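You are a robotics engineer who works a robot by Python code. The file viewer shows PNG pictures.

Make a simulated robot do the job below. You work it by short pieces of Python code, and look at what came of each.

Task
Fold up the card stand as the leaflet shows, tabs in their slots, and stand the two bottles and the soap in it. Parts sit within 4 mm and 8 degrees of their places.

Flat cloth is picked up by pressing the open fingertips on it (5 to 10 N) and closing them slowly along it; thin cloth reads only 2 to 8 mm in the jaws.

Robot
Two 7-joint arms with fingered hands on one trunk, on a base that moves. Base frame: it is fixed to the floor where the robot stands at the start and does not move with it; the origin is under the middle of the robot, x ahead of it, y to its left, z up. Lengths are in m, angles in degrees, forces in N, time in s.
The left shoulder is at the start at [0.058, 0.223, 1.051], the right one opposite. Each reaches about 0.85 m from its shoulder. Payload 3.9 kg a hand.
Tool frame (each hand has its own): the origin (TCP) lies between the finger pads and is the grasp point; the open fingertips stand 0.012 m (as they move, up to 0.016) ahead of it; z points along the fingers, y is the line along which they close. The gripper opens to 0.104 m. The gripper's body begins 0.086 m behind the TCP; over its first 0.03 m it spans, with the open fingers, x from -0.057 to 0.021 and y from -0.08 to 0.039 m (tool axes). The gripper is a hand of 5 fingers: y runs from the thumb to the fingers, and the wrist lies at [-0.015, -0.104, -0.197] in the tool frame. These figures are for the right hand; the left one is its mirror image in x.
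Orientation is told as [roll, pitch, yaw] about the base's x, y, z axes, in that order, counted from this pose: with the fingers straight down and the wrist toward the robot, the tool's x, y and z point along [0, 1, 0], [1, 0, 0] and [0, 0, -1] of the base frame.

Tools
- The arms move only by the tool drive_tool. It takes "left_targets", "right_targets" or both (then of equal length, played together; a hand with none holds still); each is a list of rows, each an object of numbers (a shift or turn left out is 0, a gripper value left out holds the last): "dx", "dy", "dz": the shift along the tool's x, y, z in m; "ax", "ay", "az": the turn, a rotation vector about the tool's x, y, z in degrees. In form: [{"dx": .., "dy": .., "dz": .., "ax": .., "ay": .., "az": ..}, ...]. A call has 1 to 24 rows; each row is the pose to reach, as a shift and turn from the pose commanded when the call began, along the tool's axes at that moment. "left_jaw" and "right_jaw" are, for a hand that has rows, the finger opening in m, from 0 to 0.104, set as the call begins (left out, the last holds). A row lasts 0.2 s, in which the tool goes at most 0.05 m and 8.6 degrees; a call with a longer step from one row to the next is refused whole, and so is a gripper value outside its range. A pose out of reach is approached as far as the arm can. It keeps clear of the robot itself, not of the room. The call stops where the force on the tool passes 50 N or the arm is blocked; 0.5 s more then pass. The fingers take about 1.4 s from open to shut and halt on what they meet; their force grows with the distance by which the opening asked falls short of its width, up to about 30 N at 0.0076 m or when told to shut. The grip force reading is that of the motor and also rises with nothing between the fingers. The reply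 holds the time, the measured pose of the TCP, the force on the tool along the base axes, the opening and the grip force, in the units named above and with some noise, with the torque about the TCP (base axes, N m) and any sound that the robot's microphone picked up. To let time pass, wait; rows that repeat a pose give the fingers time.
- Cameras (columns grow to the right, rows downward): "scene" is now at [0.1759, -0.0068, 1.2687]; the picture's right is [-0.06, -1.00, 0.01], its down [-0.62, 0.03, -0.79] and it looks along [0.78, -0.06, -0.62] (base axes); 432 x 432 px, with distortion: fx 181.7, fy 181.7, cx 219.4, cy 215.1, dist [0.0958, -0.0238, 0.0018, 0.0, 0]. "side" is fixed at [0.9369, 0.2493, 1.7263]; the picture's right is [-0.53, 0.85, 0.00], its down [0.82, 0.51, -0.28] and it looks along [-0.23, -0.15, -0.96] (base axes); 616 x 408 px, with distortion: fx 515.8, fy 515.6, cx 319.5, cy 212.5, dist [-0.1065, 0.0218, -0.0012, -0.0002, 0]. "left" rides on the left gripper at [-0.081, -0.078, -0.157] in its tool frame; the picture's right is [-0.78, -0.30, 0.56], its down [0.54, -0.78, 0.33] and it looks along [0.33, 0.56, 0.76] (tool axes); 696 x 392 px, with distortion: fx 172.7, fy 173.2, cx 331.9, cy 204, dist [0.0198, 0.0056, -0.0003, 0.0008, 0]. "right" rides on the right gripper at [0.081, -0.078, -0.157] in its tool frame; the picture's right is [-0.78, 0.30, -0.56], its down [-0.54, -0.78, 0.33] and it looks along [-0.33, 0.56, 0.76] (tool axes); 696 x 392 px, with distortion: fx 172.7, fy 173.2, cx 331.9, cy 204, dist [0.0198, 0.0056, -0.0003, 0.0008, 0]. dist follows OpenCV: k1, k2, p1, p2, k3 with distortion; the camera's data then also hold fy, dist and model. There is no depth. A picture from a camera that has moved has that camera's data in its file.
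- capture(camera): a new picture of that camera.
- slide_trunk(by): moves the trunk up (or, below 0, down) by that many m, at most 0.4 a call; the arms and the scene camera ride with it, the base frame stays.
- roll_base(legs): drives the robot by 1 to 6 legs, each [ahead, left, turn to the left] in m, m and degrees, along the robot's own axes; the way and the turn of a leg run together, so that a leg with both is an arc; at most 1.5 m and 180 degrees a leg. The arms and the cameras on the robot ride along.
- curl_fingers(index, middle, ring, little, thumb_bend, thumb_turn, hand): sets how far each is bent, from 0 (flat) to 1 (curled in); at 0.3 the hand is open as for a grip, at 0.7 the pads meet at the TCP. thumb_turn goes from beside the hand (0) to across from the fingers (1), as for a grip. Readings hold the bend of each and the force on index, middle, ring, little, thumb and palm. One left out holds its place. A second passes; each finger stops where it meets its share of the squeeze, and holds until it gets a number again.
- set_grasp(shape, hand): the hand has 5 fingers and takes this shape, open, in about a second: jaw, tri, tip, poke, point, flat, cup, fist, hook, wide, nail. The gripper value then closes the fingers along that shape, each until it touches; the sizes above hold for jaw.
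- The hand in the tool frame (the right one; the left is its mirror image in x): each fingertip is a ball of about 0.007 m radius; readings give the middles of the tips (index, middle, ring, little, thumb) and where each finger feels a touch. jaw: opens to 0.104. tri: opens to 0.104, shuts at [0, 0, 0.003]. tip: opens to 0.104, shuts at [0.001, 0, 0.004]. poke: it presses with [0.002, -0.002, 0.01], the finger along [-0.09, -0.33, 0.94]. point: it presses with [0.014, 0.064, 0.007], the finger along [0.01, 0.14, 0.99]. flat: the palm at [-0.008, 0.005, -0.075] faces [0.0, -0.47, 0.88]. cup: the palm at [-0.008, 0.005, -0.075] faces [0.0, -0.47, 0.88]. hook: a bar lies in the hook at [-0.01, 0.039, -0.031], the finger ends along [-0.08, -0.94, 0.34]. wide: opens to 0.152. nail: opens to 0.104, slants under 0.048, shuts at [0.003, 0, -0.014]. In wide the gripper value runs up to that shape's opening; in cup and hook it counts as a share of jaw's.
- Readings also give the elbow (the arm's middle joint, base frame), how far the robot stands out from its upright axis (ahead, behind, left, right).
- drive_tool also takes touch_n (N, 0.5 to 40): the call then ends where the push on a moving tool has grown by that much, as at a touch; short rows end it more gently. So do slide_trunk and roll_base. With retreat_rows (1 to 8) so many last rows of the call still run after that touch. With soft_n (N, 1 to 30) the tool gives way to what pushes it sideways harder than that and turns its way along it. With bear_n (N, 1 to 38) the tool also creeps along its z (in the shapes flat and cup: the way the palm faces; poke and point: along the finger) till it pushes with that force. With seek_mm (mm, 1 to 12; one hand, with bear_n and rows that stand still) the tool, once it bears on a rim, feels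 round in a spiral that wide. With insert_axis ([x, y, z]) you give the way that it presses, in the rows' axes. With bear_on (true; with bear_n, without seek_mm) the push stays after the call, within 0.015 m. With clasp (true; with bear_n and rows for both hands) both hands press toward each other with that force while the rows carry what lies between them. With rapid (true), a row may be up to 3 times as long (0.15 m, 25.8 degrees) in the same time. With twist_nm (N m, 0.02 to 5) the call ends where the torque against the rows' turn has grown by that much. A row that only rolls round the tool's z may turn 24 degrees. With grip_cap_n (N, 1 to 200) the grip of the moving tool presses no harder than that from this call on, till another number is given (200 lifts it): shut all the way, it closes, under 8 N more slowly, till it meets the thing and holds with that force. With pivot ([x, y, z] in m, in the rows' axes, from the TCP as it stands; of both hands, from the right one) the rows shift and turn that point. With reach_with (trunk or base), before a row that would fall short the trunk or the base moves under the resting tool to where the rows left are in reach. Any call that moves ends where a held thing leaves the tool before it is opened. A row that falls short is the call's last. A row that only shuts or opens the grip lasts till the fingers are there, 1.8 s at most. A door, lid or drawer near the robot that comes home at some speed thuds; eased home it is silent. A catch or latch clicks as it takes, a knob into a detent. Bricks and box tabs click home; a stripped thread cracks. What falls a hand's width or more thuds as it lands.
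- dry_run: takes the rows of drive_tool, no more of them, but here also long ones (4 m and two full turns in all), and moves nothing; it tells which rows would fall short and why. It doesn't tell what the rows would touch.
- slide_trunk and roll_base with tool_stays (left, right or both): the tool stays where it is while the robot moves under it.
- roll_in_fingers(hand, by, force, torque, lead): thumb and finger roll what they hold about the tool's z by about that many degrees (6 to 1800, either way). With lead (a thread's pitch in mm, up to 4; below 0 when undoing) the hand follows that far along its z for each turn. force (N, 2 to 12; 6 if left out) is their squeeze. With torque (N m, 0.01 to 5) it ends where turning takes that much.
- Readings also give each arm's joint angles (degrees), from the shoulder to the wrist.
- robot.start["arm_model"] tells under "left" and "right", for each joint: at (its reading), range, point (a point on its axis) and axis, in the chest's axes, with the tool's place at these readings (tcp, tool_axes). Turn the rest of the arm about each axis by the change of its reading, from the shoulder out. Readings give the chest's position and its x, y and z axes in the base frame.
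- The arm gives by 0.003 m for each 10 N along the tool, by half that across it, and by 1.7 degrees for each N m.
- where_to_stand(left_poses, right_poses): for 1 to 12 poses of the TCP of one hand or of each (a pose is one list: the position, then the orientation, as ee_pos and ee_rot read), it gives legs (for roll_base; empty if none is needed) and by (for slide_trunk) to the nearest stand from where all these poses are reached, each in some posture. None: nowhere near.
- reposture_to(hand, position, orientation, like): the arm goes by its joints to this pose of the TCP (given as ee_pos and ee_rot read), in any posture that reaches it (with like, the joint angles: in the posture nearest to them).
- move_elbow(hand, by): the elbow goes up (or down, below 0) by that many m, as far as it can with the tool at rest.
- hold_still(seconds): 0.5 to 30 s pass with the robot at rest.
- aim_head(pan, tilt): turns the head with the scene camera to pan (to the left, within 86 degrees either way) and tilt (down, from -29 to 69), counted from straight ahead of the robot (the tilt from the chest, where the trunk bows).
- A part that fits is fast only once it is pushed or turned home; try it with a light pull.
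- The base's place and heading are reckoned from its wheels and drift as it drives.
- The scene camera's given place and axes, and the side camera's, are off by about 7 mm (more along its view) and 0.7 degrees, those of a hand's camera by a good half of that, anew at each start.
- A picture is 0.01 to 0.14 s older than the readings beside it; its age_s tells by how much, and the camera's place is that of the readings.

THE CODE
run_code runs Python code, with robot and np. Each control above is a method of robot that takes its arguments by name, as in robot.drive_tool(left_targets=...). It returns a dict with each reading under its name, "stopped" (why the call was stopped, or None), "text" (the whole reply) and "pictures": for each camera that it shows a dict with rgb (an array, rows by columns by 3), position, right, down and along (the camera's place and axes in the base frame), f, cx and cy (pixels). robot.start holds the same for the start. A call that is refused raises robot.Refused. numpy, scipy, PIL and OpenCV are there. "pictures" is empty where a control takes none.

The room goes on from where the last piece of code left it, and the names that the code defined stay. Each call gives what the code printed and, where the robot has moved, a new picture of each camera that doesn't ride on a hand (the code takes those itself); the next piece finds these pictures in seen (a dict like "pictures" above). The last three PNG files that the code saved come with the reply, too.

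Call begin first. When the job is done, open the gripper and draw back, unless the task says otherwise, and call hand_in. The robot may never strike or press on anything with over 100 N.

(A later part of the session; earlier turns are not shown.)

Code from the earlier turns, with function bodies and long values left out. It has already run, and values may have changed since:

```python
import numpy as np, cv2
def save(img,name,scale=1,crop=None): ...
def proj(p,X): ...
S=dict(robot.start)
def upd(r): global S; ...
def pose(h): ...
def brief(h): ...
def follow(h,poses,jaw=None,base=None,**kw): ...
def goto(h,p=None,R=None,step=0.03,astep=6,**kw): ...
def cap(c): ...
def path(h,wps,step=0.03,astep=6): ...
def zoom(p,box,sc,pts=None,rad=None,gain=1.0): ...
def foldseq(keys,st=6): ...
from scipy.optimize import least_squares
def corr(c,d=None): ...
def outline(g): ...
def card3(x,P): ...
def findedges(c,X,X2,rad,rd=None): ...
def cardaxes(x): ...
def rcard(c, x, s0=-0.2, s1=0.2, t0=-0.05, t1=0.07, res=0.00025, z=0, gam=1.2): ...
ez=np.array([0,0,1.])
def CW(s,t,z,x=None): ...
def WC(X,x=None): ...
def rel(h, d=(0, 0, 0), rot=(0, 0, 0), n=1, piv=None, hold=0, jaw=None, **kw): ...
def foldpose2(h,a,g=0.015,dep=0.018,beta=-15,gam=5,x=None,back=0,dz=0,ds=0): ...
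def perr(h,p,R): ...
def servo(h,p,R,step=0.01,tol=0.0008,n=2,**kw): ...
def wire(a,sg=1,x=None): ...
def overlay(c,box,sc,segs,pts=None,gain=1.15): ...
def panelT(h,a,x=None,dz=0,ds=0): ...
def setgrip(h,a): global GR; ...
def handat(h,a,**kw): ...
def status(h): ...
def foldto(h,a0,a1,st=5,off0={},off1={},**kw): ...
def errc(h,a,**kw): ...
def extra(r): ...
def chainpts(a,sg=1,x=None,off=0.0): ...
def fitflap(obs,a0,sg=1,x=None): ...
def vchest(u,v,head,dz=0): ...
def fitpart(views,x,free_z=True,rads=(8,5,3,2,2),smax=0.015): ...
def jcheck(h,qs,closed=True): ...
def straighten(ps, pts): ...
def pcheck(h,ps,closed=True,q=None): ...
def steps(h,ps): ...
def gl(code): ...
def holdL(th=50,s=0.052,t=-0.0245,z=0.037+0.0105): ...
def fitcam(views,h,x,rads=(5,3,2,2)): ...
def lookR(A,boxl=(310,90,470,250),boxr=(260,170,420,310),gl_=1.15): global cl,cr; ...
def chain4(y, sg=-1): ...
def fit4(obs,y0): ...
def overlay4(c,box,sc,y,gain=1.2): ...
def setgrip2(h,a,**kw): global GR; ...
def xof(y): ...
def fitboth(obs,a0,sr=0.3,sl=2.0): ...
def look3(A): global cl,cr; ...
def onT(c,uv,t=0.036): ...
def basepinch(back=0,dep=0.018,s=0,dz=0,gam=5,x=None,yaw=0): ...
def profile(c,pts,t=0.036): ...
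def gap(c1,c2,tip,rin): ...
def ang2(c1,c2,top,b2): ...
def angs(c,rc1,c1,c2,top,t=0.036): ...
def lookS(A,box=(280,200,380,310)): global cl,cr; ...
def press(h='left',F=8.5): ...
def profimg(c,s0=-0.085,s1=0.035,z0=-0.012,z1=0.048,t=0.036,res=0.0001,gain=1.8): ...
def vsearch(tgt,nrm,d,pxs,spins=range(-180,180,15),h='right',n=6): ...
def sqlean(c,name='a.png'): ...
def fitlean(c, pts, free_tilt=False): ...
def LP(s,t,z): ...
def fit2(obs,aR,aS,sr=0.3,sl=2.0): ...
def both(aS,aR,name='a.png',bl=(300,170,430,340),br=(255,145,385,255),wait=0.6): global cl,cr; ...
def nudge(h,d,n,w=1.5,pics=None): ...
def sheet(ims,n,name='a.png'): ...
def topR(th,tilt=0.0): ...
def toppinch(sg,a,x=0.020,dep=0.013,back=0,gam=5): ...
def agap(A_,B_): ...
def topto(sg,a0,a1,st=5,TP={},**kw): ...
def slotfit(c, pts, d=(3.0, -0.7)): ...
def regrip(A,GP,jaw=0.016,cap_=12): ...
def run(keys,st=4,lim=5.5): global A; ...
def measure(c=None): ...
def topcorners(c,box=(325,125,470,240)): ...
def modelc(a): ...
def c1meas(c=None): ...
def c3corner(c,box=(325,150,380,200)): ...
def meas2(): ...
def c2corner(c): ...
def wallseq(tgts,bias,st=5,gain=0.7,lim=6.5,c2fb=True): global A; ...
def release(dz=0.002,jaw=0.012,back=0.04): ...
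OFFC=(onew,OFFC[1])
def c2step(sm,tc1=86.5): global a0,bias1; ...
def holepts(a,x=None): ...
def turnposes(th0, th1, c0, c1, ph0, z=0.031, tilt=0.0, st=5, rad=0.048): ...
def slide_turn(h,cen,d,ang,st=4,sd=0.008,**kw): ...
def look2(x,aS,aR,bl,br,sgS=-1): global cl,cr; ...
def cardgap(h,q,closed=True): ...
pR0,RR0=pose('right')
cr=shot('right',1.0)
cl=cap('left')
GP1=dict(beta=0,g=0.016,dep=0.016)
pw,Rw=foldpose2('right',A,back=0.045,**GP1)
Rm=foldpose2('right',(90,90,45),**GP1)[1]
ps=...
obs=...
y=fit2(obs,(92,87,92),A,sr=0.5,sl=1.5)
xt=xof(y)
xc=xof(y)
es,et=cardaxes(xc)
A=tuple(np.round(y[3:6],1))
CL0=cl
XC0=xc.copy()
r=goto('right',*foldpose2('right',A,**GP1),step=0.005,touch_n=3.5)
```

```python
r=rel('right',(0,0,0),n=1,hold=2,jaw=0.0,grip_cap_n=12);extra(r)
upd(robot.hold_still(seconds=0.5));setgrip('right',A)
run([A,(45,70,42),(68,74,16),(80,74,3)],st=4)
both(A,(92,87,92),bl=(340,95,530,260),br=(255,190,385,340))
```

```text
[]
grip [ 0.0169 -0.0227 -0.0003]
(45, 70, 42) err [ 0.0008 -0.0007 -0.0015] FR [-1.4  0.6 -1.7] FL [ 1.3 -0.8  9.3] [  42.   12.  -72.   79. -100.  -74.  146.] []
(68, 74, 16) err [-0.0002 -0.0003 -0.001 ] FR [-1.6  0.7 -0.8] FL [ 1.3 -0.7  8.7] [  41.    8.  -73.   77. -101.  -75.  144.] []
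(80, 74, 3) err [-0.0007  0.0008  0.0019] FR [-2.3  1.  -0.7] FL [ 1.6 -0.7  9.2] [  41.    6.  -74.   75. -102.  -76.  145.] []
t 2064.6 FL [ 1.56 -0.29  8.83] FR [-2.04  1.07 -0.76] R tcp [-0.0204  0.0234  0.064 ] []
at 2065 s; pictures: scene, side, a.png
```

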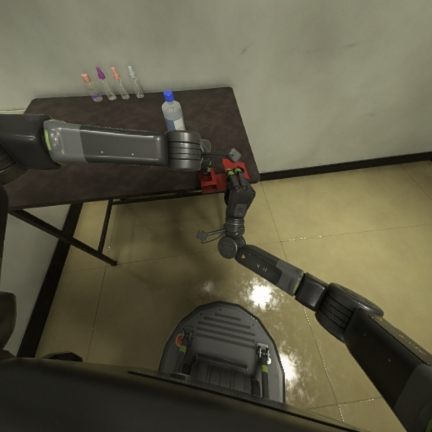

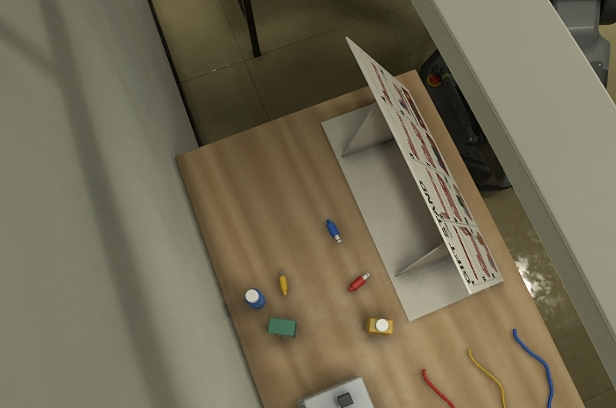

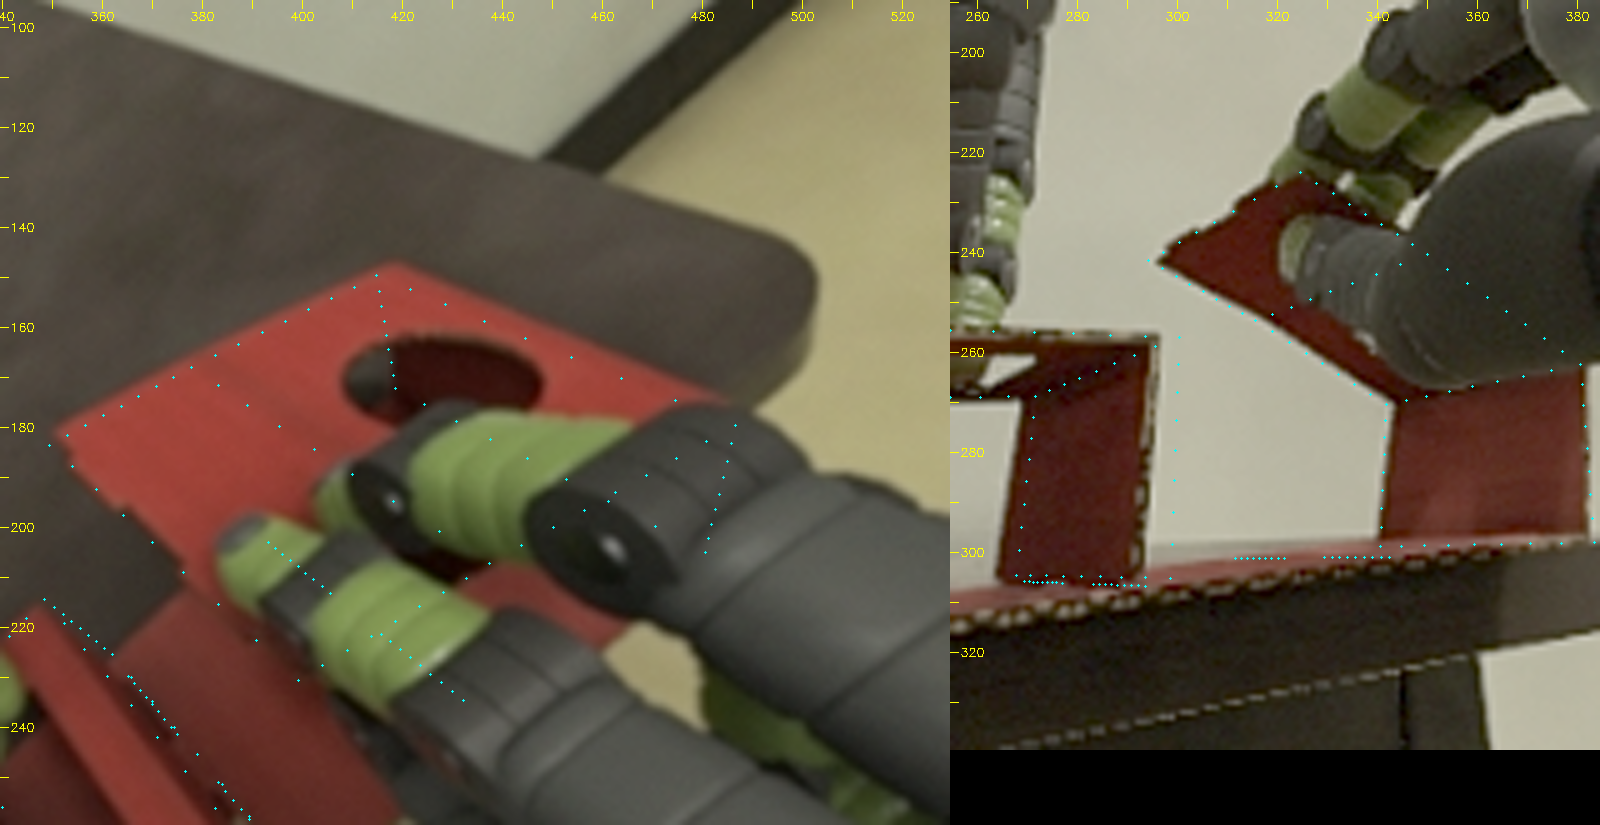

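```python
run([A,(62,72,7)],st=4)
release(dz=0.0,jaw=0.014,back=0.04)
both((58,68,7),(92,87,92),bl=(340,95,530,260),br=(255,190,385,340))
save(zoom(cr,(255,195,385,345),7,gain=1.9),'c.png')
save(zoom(cl,(345,105,525,245),6,gain=1.3),'b.png')
```

```text
(62, 72, 7) err [ 0.0011 -0.0002  0.0004] FR [ 0.8 -0.5  1.2] FL [0.1 0.5 9. ] [ 39.   5. -70.  79. -94. -78. 150.] []
[]
[]
t 2071.6 FL [0.48 0.11 8.66] FR [0.1  0.03 0.06] R tcp [-0.0434  0.0626  0.0753] []
at 2072 s; pictures: scene, side, a.png, c.png, b.png
```

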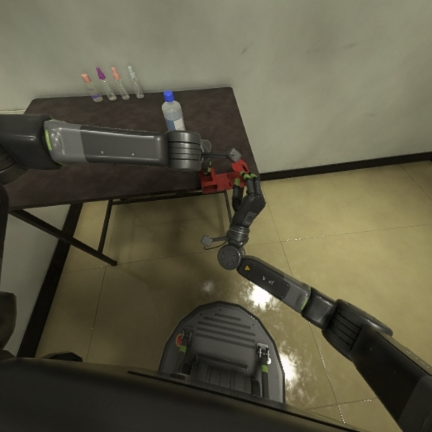

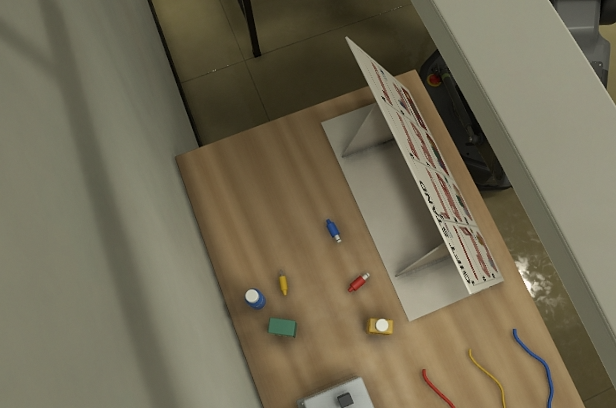

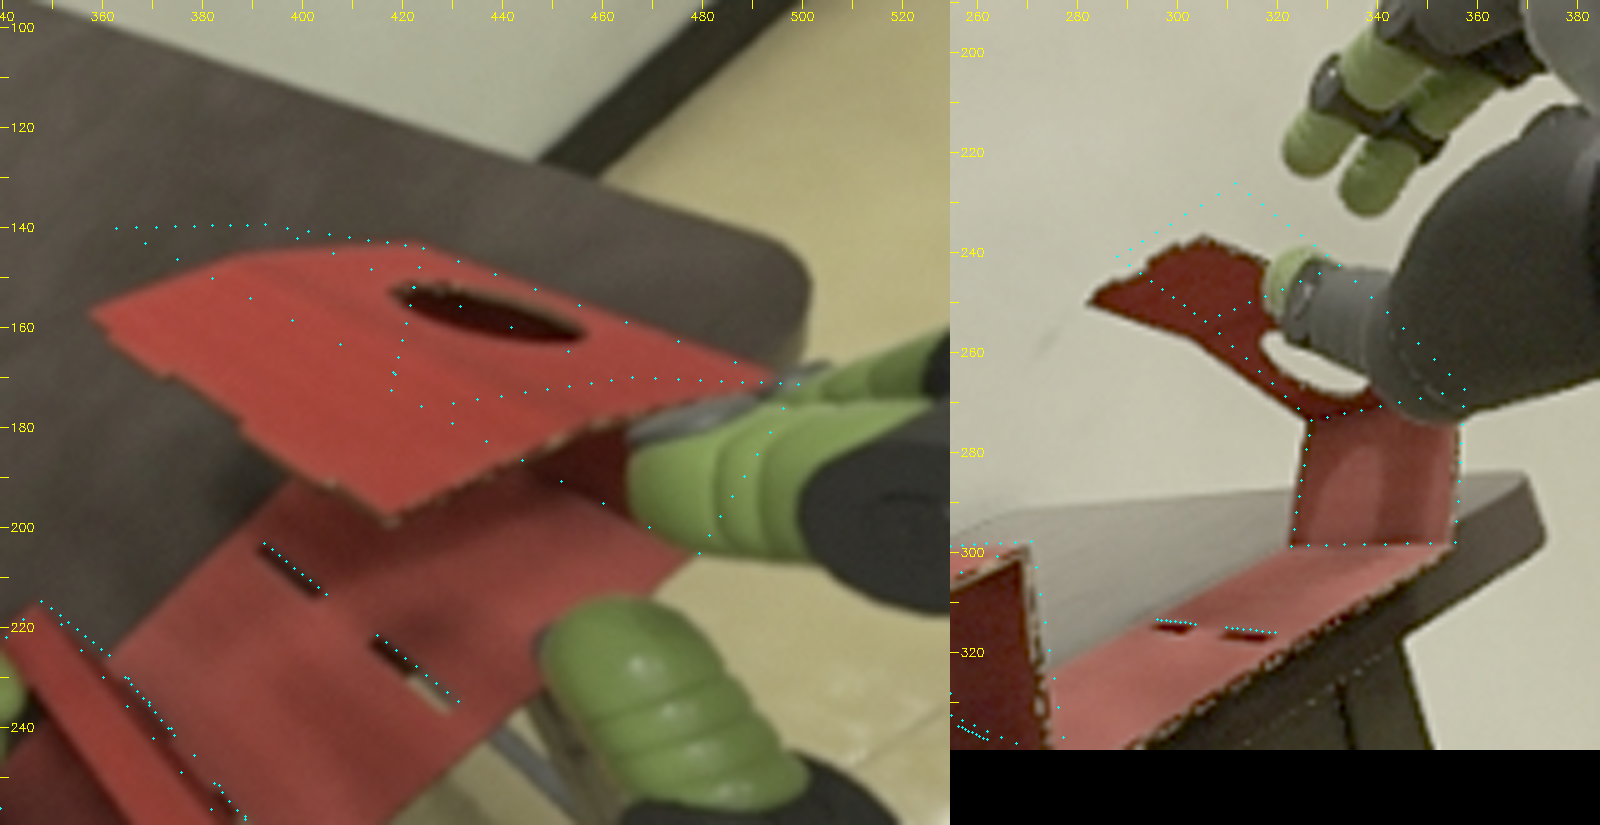

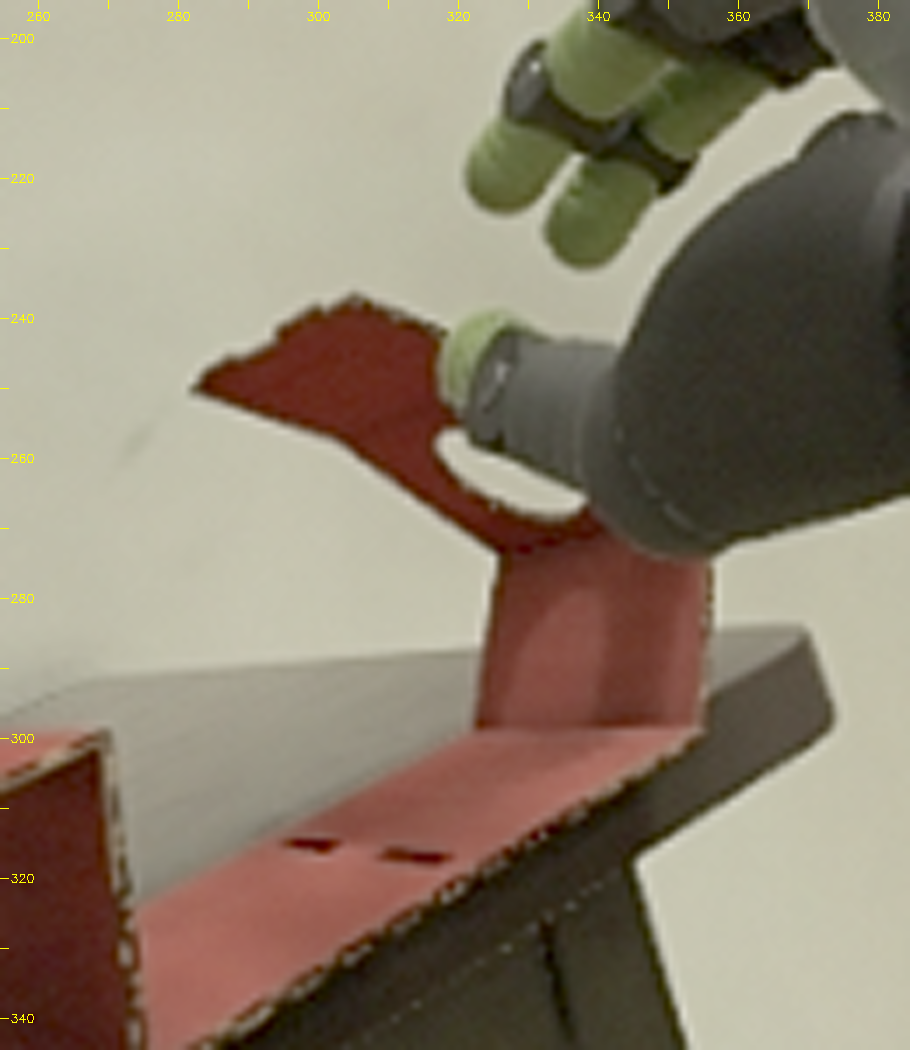

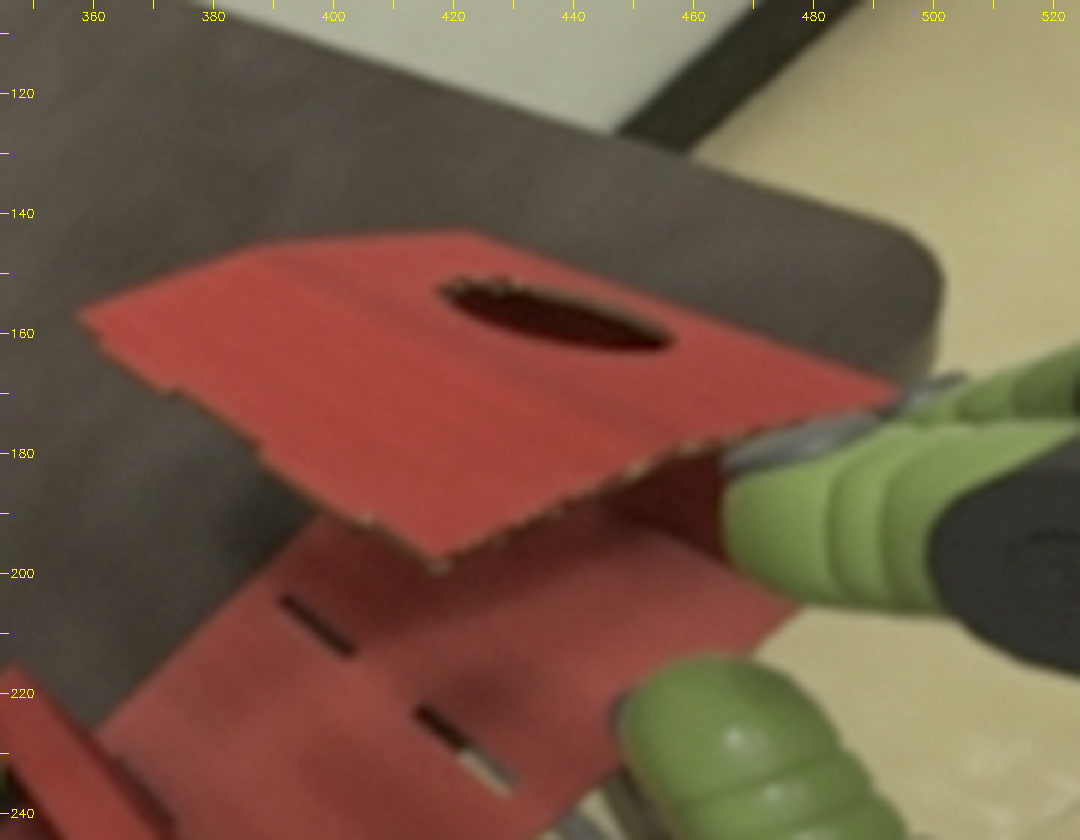

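```python
obs=[(cl,1,(2,-1),(347,215.3),1),
(cl,-1,(3,-1),(357.3,156.5),1),(cl,-1,(2,-1),(386,145),1),(cl,-1,(1,-1),(422.5,142.7),1),(cl,-1,(3,1),(417.5,200),0),(cl,-1,(1,1),(496,170),1),(cl,-1,(0,1),(478,205.5),0),
(cr,-1,(3,-1),(281.5,250),0),(cr,-1,(3,1),(305.3,236.5),0),(cr,-1,(2,-1),(302.5,257.3),0),(cr,-1,(1,-1),(326,273.7),0),(cr,-1,(0,-1),(322.7,298.7),0),(cr,-1,(0,1),(355,299),0),(cr,1,(2,-1),(270,299),1)]
y=fit2(obs,(90,88,93),(60,72,18),sr=0.5,sl=1.0)
A=tuple(np.round(y[3:6],1));print(A)
TP=dict(dep=0.0125,x=0.023)
ps=path('right',[toppinch(-1,A,back=0.04,**TP),toppinch(-1,A,**TP)])+[toppinch(-1,a,**TP) for a in foldseq([A[:2],(90,48),(108,27),(124,11)],5)];Q=pcheck('right',ps);print(Q[::3].round())
for a in((90,48),(108,27),(124,11),(128,7)):print(a,WC(chainpts(a+(A[2],),-1)[(3,1)]).round(4))
```

```text
pose [-0.0015  0.0007  0.2257] dz 0.0011 square [59.9 73.4 17.1] round [108.9  75.1  94.1] px [ 0.   1.  -4.5  2.2]
[ 6.1 -4.3 -1.8  1.4 -0.   0.7 -1.7  1.4 -0.7 -1.2  1.5  0.5 -1.1  0.4  1.5  0.2  1.5  0.3  1.2 -0.6  0.8 -0.3  0.8 -0.2  1.5 -1.5 -7.5  0.1]
(np.float64(59.9), np.float64(73.4), np.float64(17.1))
right 21 err 0.0001 marg 13.4 clear [ 0.668  0.611  0.947 -0.002  0.092] card -0.021 arm 0.067 q [ 37.   2. -70.  74. -94. -80. 157.]
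[[ 34.  10. -70.  87. -94. -80. 151.]
 [ 37.   7. -68.  78. -91. -78. 159.]
 [ 37.   7. -68.  78. -92. -79. 158.]
 [ 38.   6. -69.  77. -93. -79. 156.]
 [ 38.   5. -69.  76. -94. -79. 156.]
 [ 37.   4. -69.  76. -93. -79. 156.]
 [ 37.   3. -69.  75. -93. -80. 156.]]
(90, 48) [-0.005   0.036   0.0813]
(108, 27) [0.0035 0.036  0.083 ]
(124, 11) [0.0124 0.036  0.0787]
(128, 7) [0.0144 0.036  0.0772]
at 2072 s; pictures: none, as the robot has not moved
```

```python
obs[-1]=(cr,1,(2,1),(270,299),1)
y=fit2(obs,(90,88,93),(60,72,18),sr=0.5,sl=1.0)
A=tuple(np.round(y[3:6],1));xc=xof(y);es,et=cardaxes(xc);CL0=cl;XC0=xc.copy();OFFL=y[11:13].copy()
r=goto('right',*toppinch(-1,A,back=0.035,**TP),step=0.01,jaw=0.013)
r=goto('right',*toppinch(-1,A,back=0.018,**TP),step=0.008);servo('right',*toppinch(-1,A,back=0.018,**TP),step=0.004)
r=goto('right',*toppinch(-1,A,**TP),step=0.005,touch_n=3.5);print(r['stopped'])
servo('right',*toppinch(-1,A,**TP),step=0.004)
both(A,(90,88,93),bl=(340,95,530,260),br=(255,190,385,340))
```

```text
pose [0.0012 0.0004 0.3342] dz 0.0002 square [60.5 72.8 16.4] round [89.9 91.2 92.9] px [ 0.4  0.1 -0.7 -1.1]
[-0.4 -0.2 -0.3  0.8  1.3  0.3 -0.4  0.7 -0.7 -1.1  1.1  0.5 -0.3 -0.6 -0.1  0.1 -0.3  0.3 -0.2 -0.4 -0.4 -0.1 -0.3  0.4  0.4 -0.7  0.2  0.2]
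servo right [0.0005 0.4895]
None
servo right [0.0016 0.3645]
t 2081.7 FL [ 0.14 -0.28  9.04] FR [ 0.22 -0.06 -0.06] R tcp [-0.0728  0.0268  0.0483] []
at 2082 s; pictures: scene, side, a.png
```

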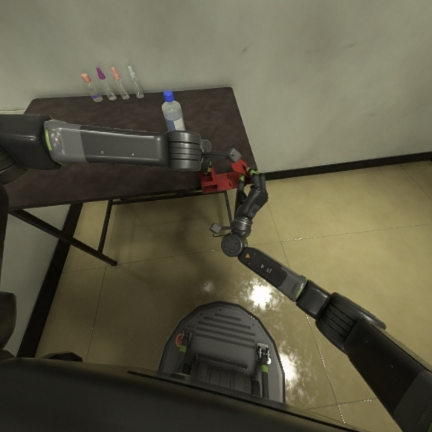

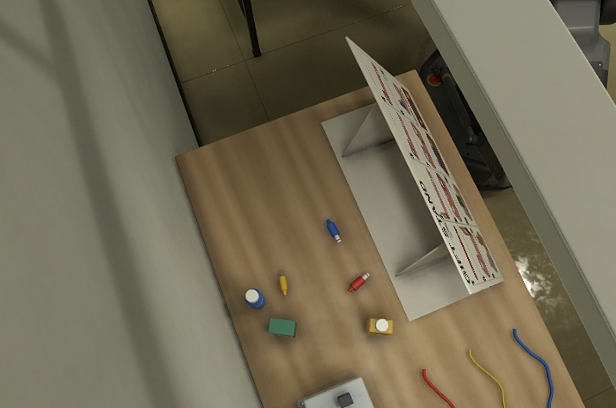

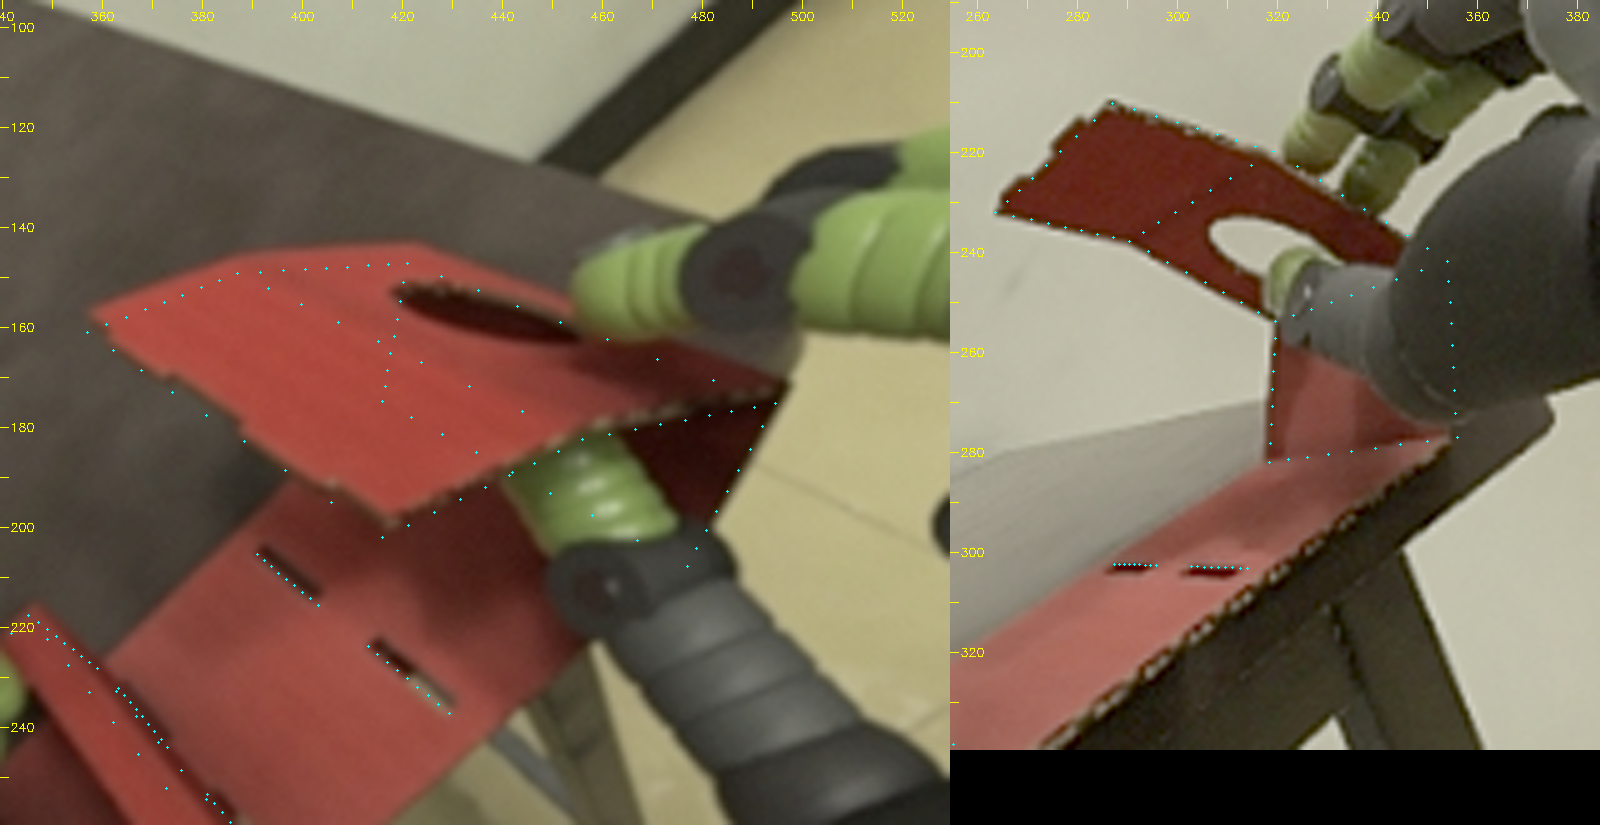

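```python
r=rel('right',(0,0,0),n=1,hold=2,jaw=0.0,grip_cap_n=12);extra(r)
upd(robot.hold_still(seconds=0.5))
a0=A[:2]
for a1 in((88,47),(104,31),(116,20)):
    r=topto(-1,a0,a1,5,TP);a0=a1
    if r['stopped'] or np.linalg.norm(S['right_mean force'])>5.5:break
both(a0+(16,),(90,88,93),bl=(320,130,490,260),br=(245,180,385,320))
save(zoom(cr,(250,185,380,315),8,gain=1.9),'c.png')
save(zoom(cl,(320,140,480,250),7,gain=1.3),'b.png')
```

```text
[]
(88, 47) err [-0.0019  0.0003 -0.0012] FR [-2.3  0.3  1.8] FL [1.  0.1 9. ] [ 38.   6. -69.  77. -92. -79. 156.] []
(104, 31) err [ 0.0006 -0.0006  0.0007] FR [-2.1  1.2  2.6] FL [ 1.2 -0.7  8.7] [ 38.   4. -70.  76. -93. -80. 156.] []
(116, 20) err [ 0.0015 -0.0009  0.0001] FR [-2.5  0.3  1.3] FL [ 1.5 -0.6  9.1] [ 38.   3. -70.  75. -93. -80. 156.] []
t 2091.5 FL [ 1.34 -0.53  8.85] FR [-2.73  0.78  1.23] R tcp [-0.0381  0.0256  0.047 ] []
at 2092 s; pictures: scene, side, a.png, c.png, b.png
```

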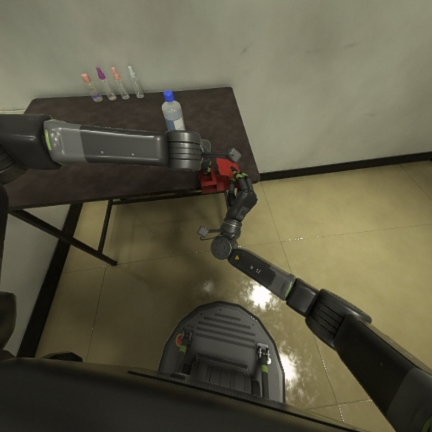

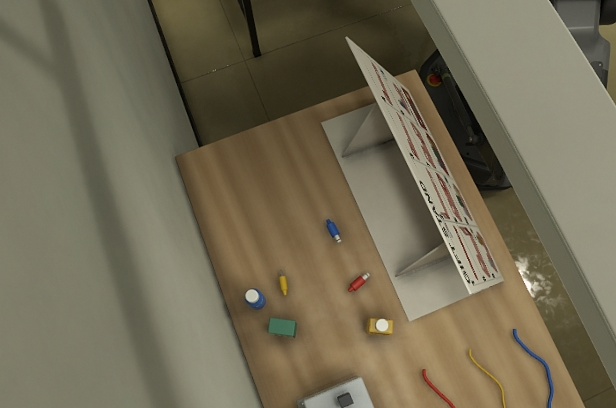

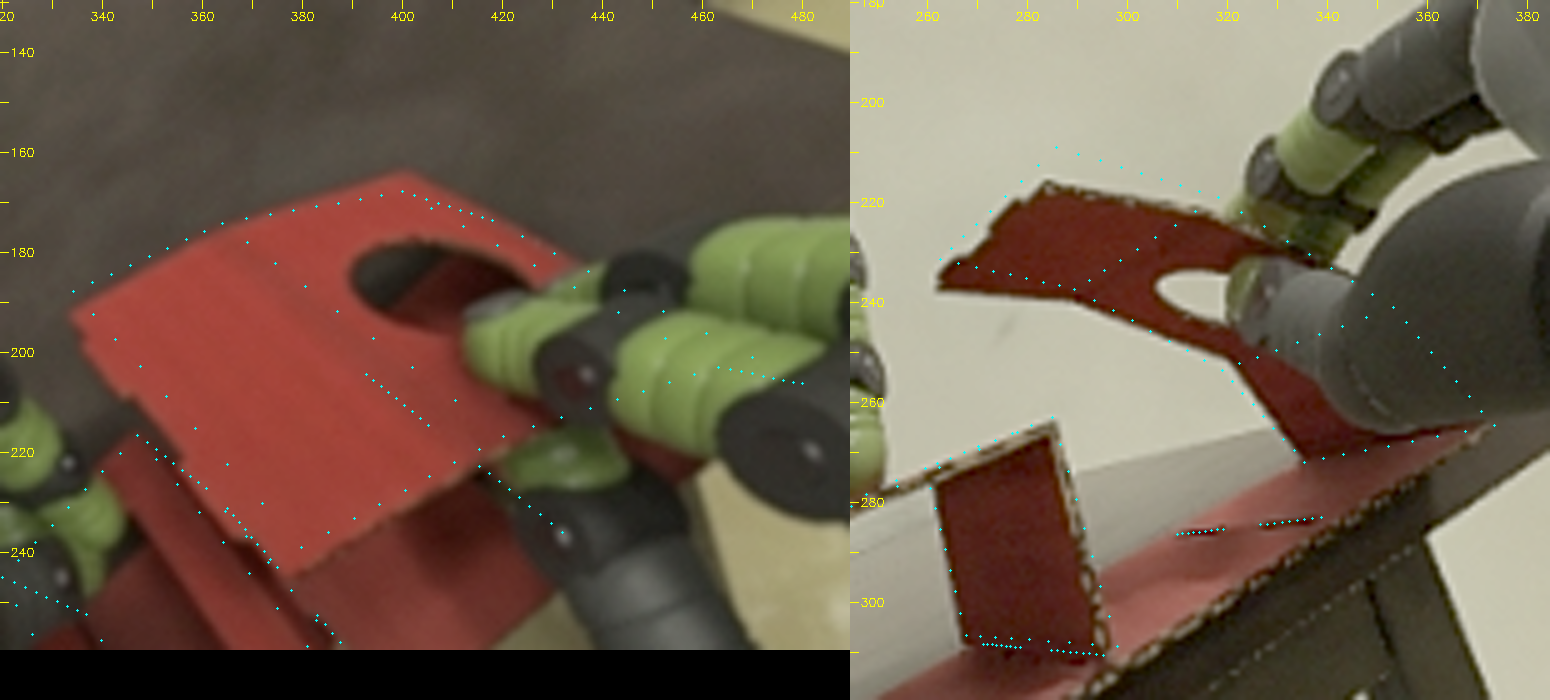

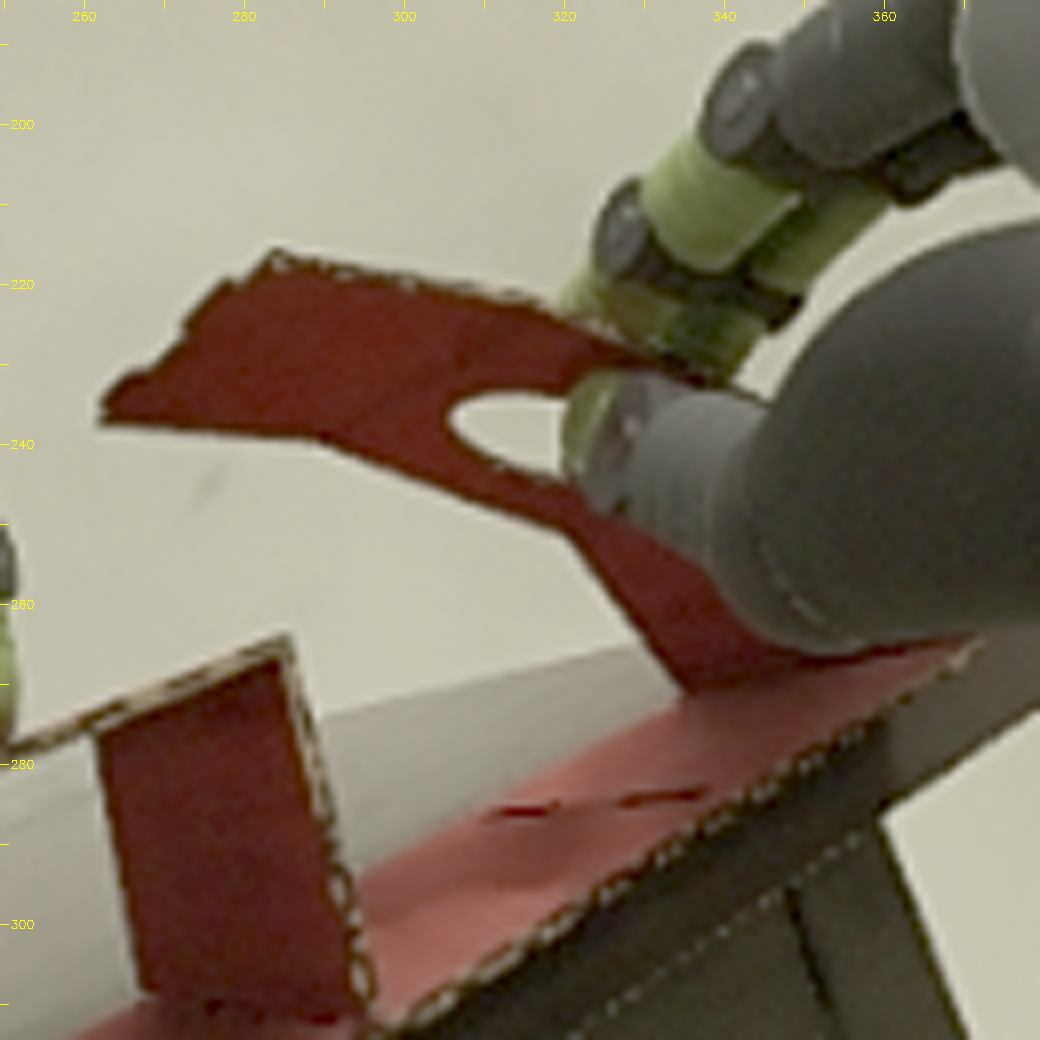

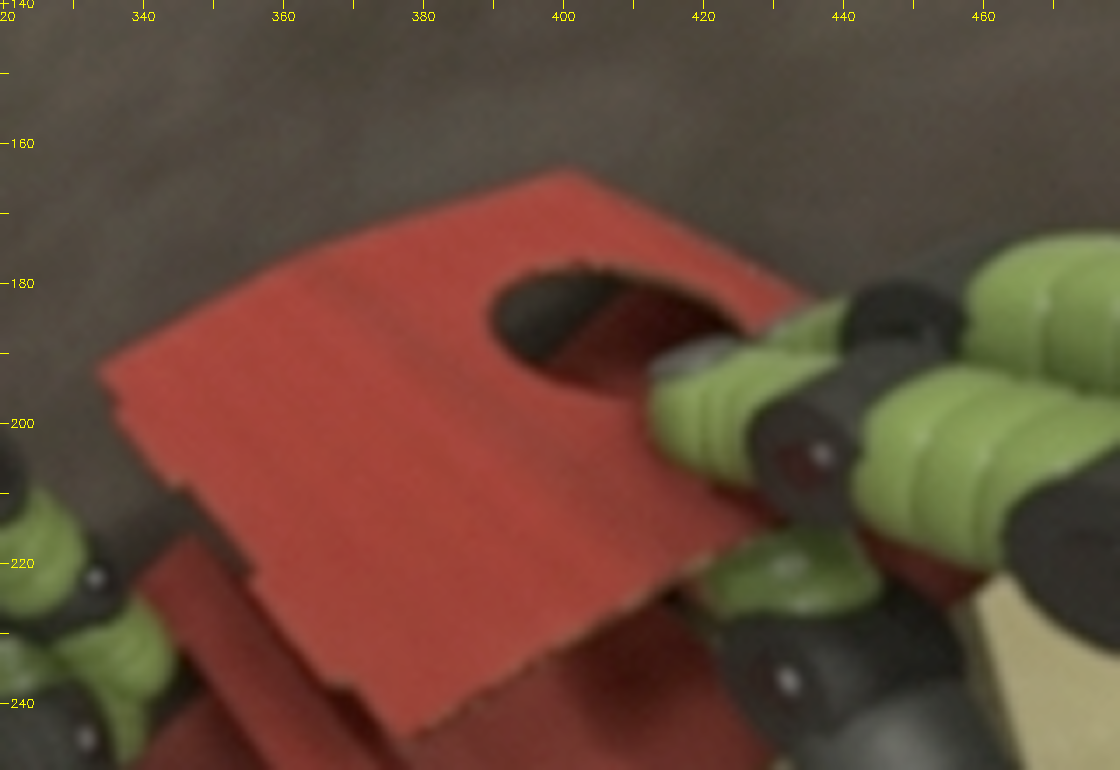

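```python
a1=(124,12);r=topto(-1,a0,a1,4,TP);a0=a1
both((122,20,16),(90,88,93),bl=(320,130,490,260),br=(245,180,385,320))
def cornerpx(c,box,v):
    x0,y0,x1,y1=box;im=cv2.resize(c['rgb'][y0:y1,x0:x1],None,fx=4,fy=4,interpolation=cv2.INTER_CUBIC).astype(float);red=im[...,0]-(im[...,1]+im[...,2])/2
    ys,xs=np.nonzero(red>0.55*np.percentile(red,97));P=np.c_[(xs+.5)/4-.5+x0,(ys+.5)/4-.5+y0];w=P@np.array(v);return P[w>w.max()-0.4].mean(0)
def c2corner(c):return cornerpx(c,(385,135,440,185),(0.0,-1))
def c3corner(c):return cornerpx(c,(355,160,405,205),(-1,-0.35))
def c1meas(c=None):
    c=cap('left') if c is None else c;a=c2corner(c)
    o=least_squares(lambda u:proj(corr(CL0),chainpts((u[0],85,90),-1,XC0,0.001)[(1,-1)])[0]+OFFC[0]-a,[88.]);return round(float(o.x[0]),1),round(float(np.abs(o.fun).max()),1)
OFFC=(OFFL+np.array([-0.5,-0.3]),None);OFF3=OFFL.copy();print(c2corner(cl),c1meas(cl))
```

```text
(124, 12) err [-0.0003 -0.0007  0.0021] FR [-1.4 -0.4  3.1] FL [ 1.  -0.7  9.3] [ 37.   3. -71.  74. -94. -80. 156.] []
t 2094.1 FL [ 1.06 -0.74  9.15] FR [-1.25 -0.11  3.35] R tcp [-0.0356  0.0258  0.0465] []
[399.2829 167.3092] (117.4, 2.1)
at 2094 s; pictures: scene, side, a.png
```

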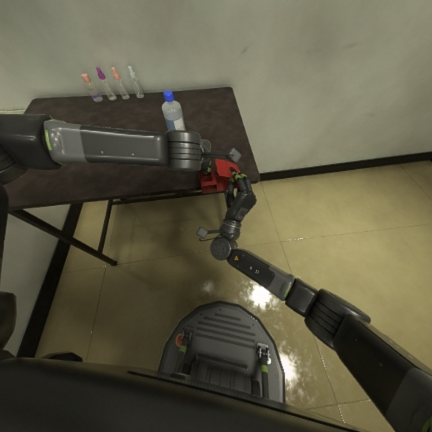

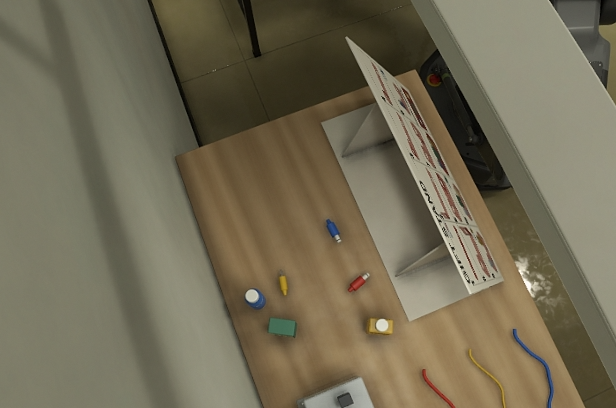

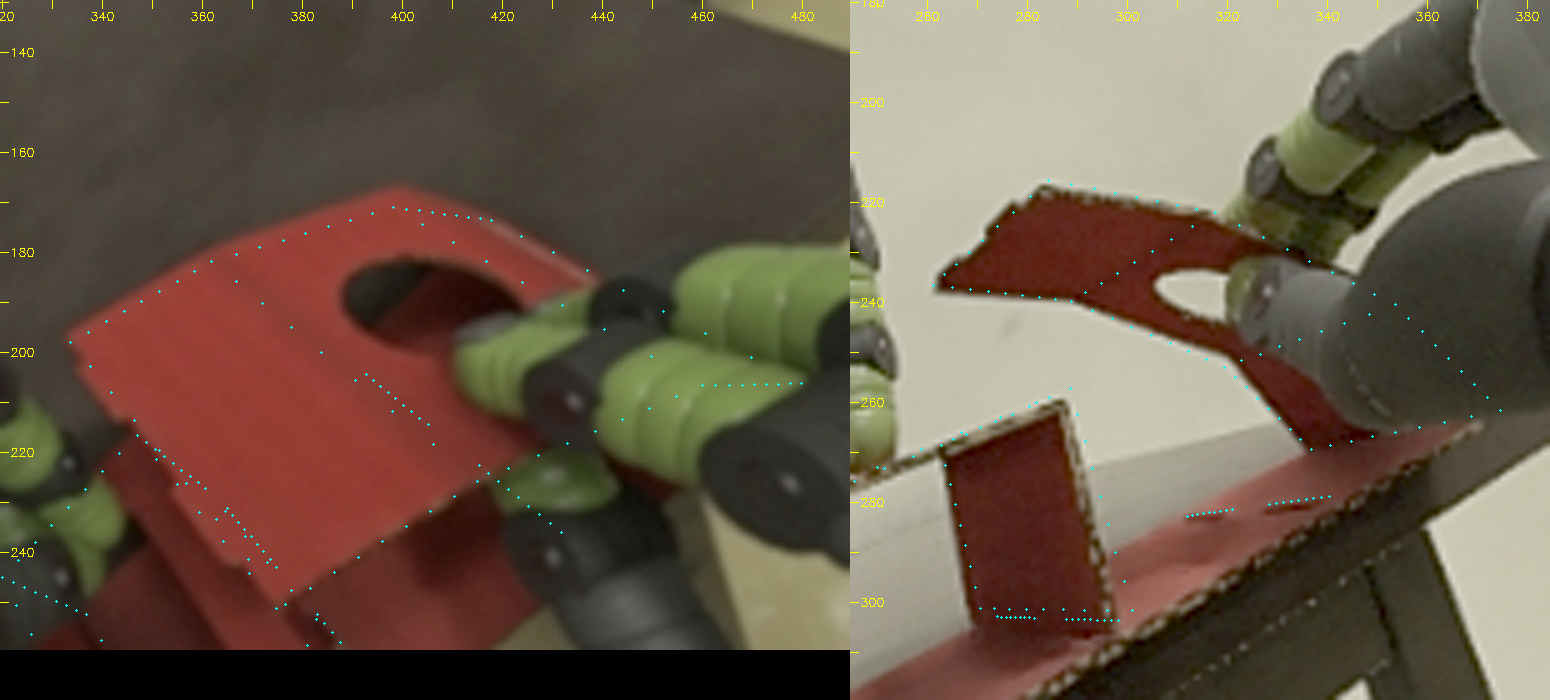

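```python
a1=(128.5,8);r=topto(-1,a0,a1,4,TP);a0=a1;print(c1meas())
for a1 in((112,20),(100,26),(93,29)):
    r=topto(-1,a0,a1,5,TP);a0=a1;print(c1meas())
r=rel('right',(0,0,0),n=1,hold=3,jaw=0.016);upd(robot.hold_still(seconds=1.0))
both((90,27,16),(90,88,93),bl=(330,110,500,260),br=(245,180,385,320));print(c1meas())
save(zoom(cr,(250,185,380,315),8,gain=1.9),'c.png')
save(zoom(cl,(340,120,500,230),7,gain=1.3),'b.png')
```

```text
(128.5, 8) err [ 0.0001  0.0007 -0.0027] FR [-0.4 -1.   3.7] FL [ 1.  -0.2  8.8] [ 37.   2. -71.  73. -94. -81. 157.] []
(122.5, 2.9)
(112, 20) err [ 0.0004 -0.0004  0.001 ] FR [1.3 0.4 2.1] FL [ 0.4 -0.1  9. ] [ 37.   3. -69.  76. -92. -80. 157.] []
(126.9, 9.1)
(100, 26) err [0.0012 0.001  0.0013] FR [ 3.4 -1.3  4.2] FL [ 0.1 -0.2  8.6] [ 36.   3. -67.  79. -89. -80. 159.] []
(115.9, 12.6)
(93, 29) err [0.0003 0.0009 0.0016] FR [ 3.8 -0.5  7.5] FL [-0.6  0.1  8.5] [ 35.   2. -65.  80. -87. -80. 160.] []
(106.1, 16.0)
t 2106.6 FL [0.11 0.65 8.81] FR [-0.28 -0.24  0.01] R tcp [-0.0575  0.0257  0.054 ] []
(107.2, 15.6)
at 2107 s; pictures: scene, side, a.png, c.png, b.png
```

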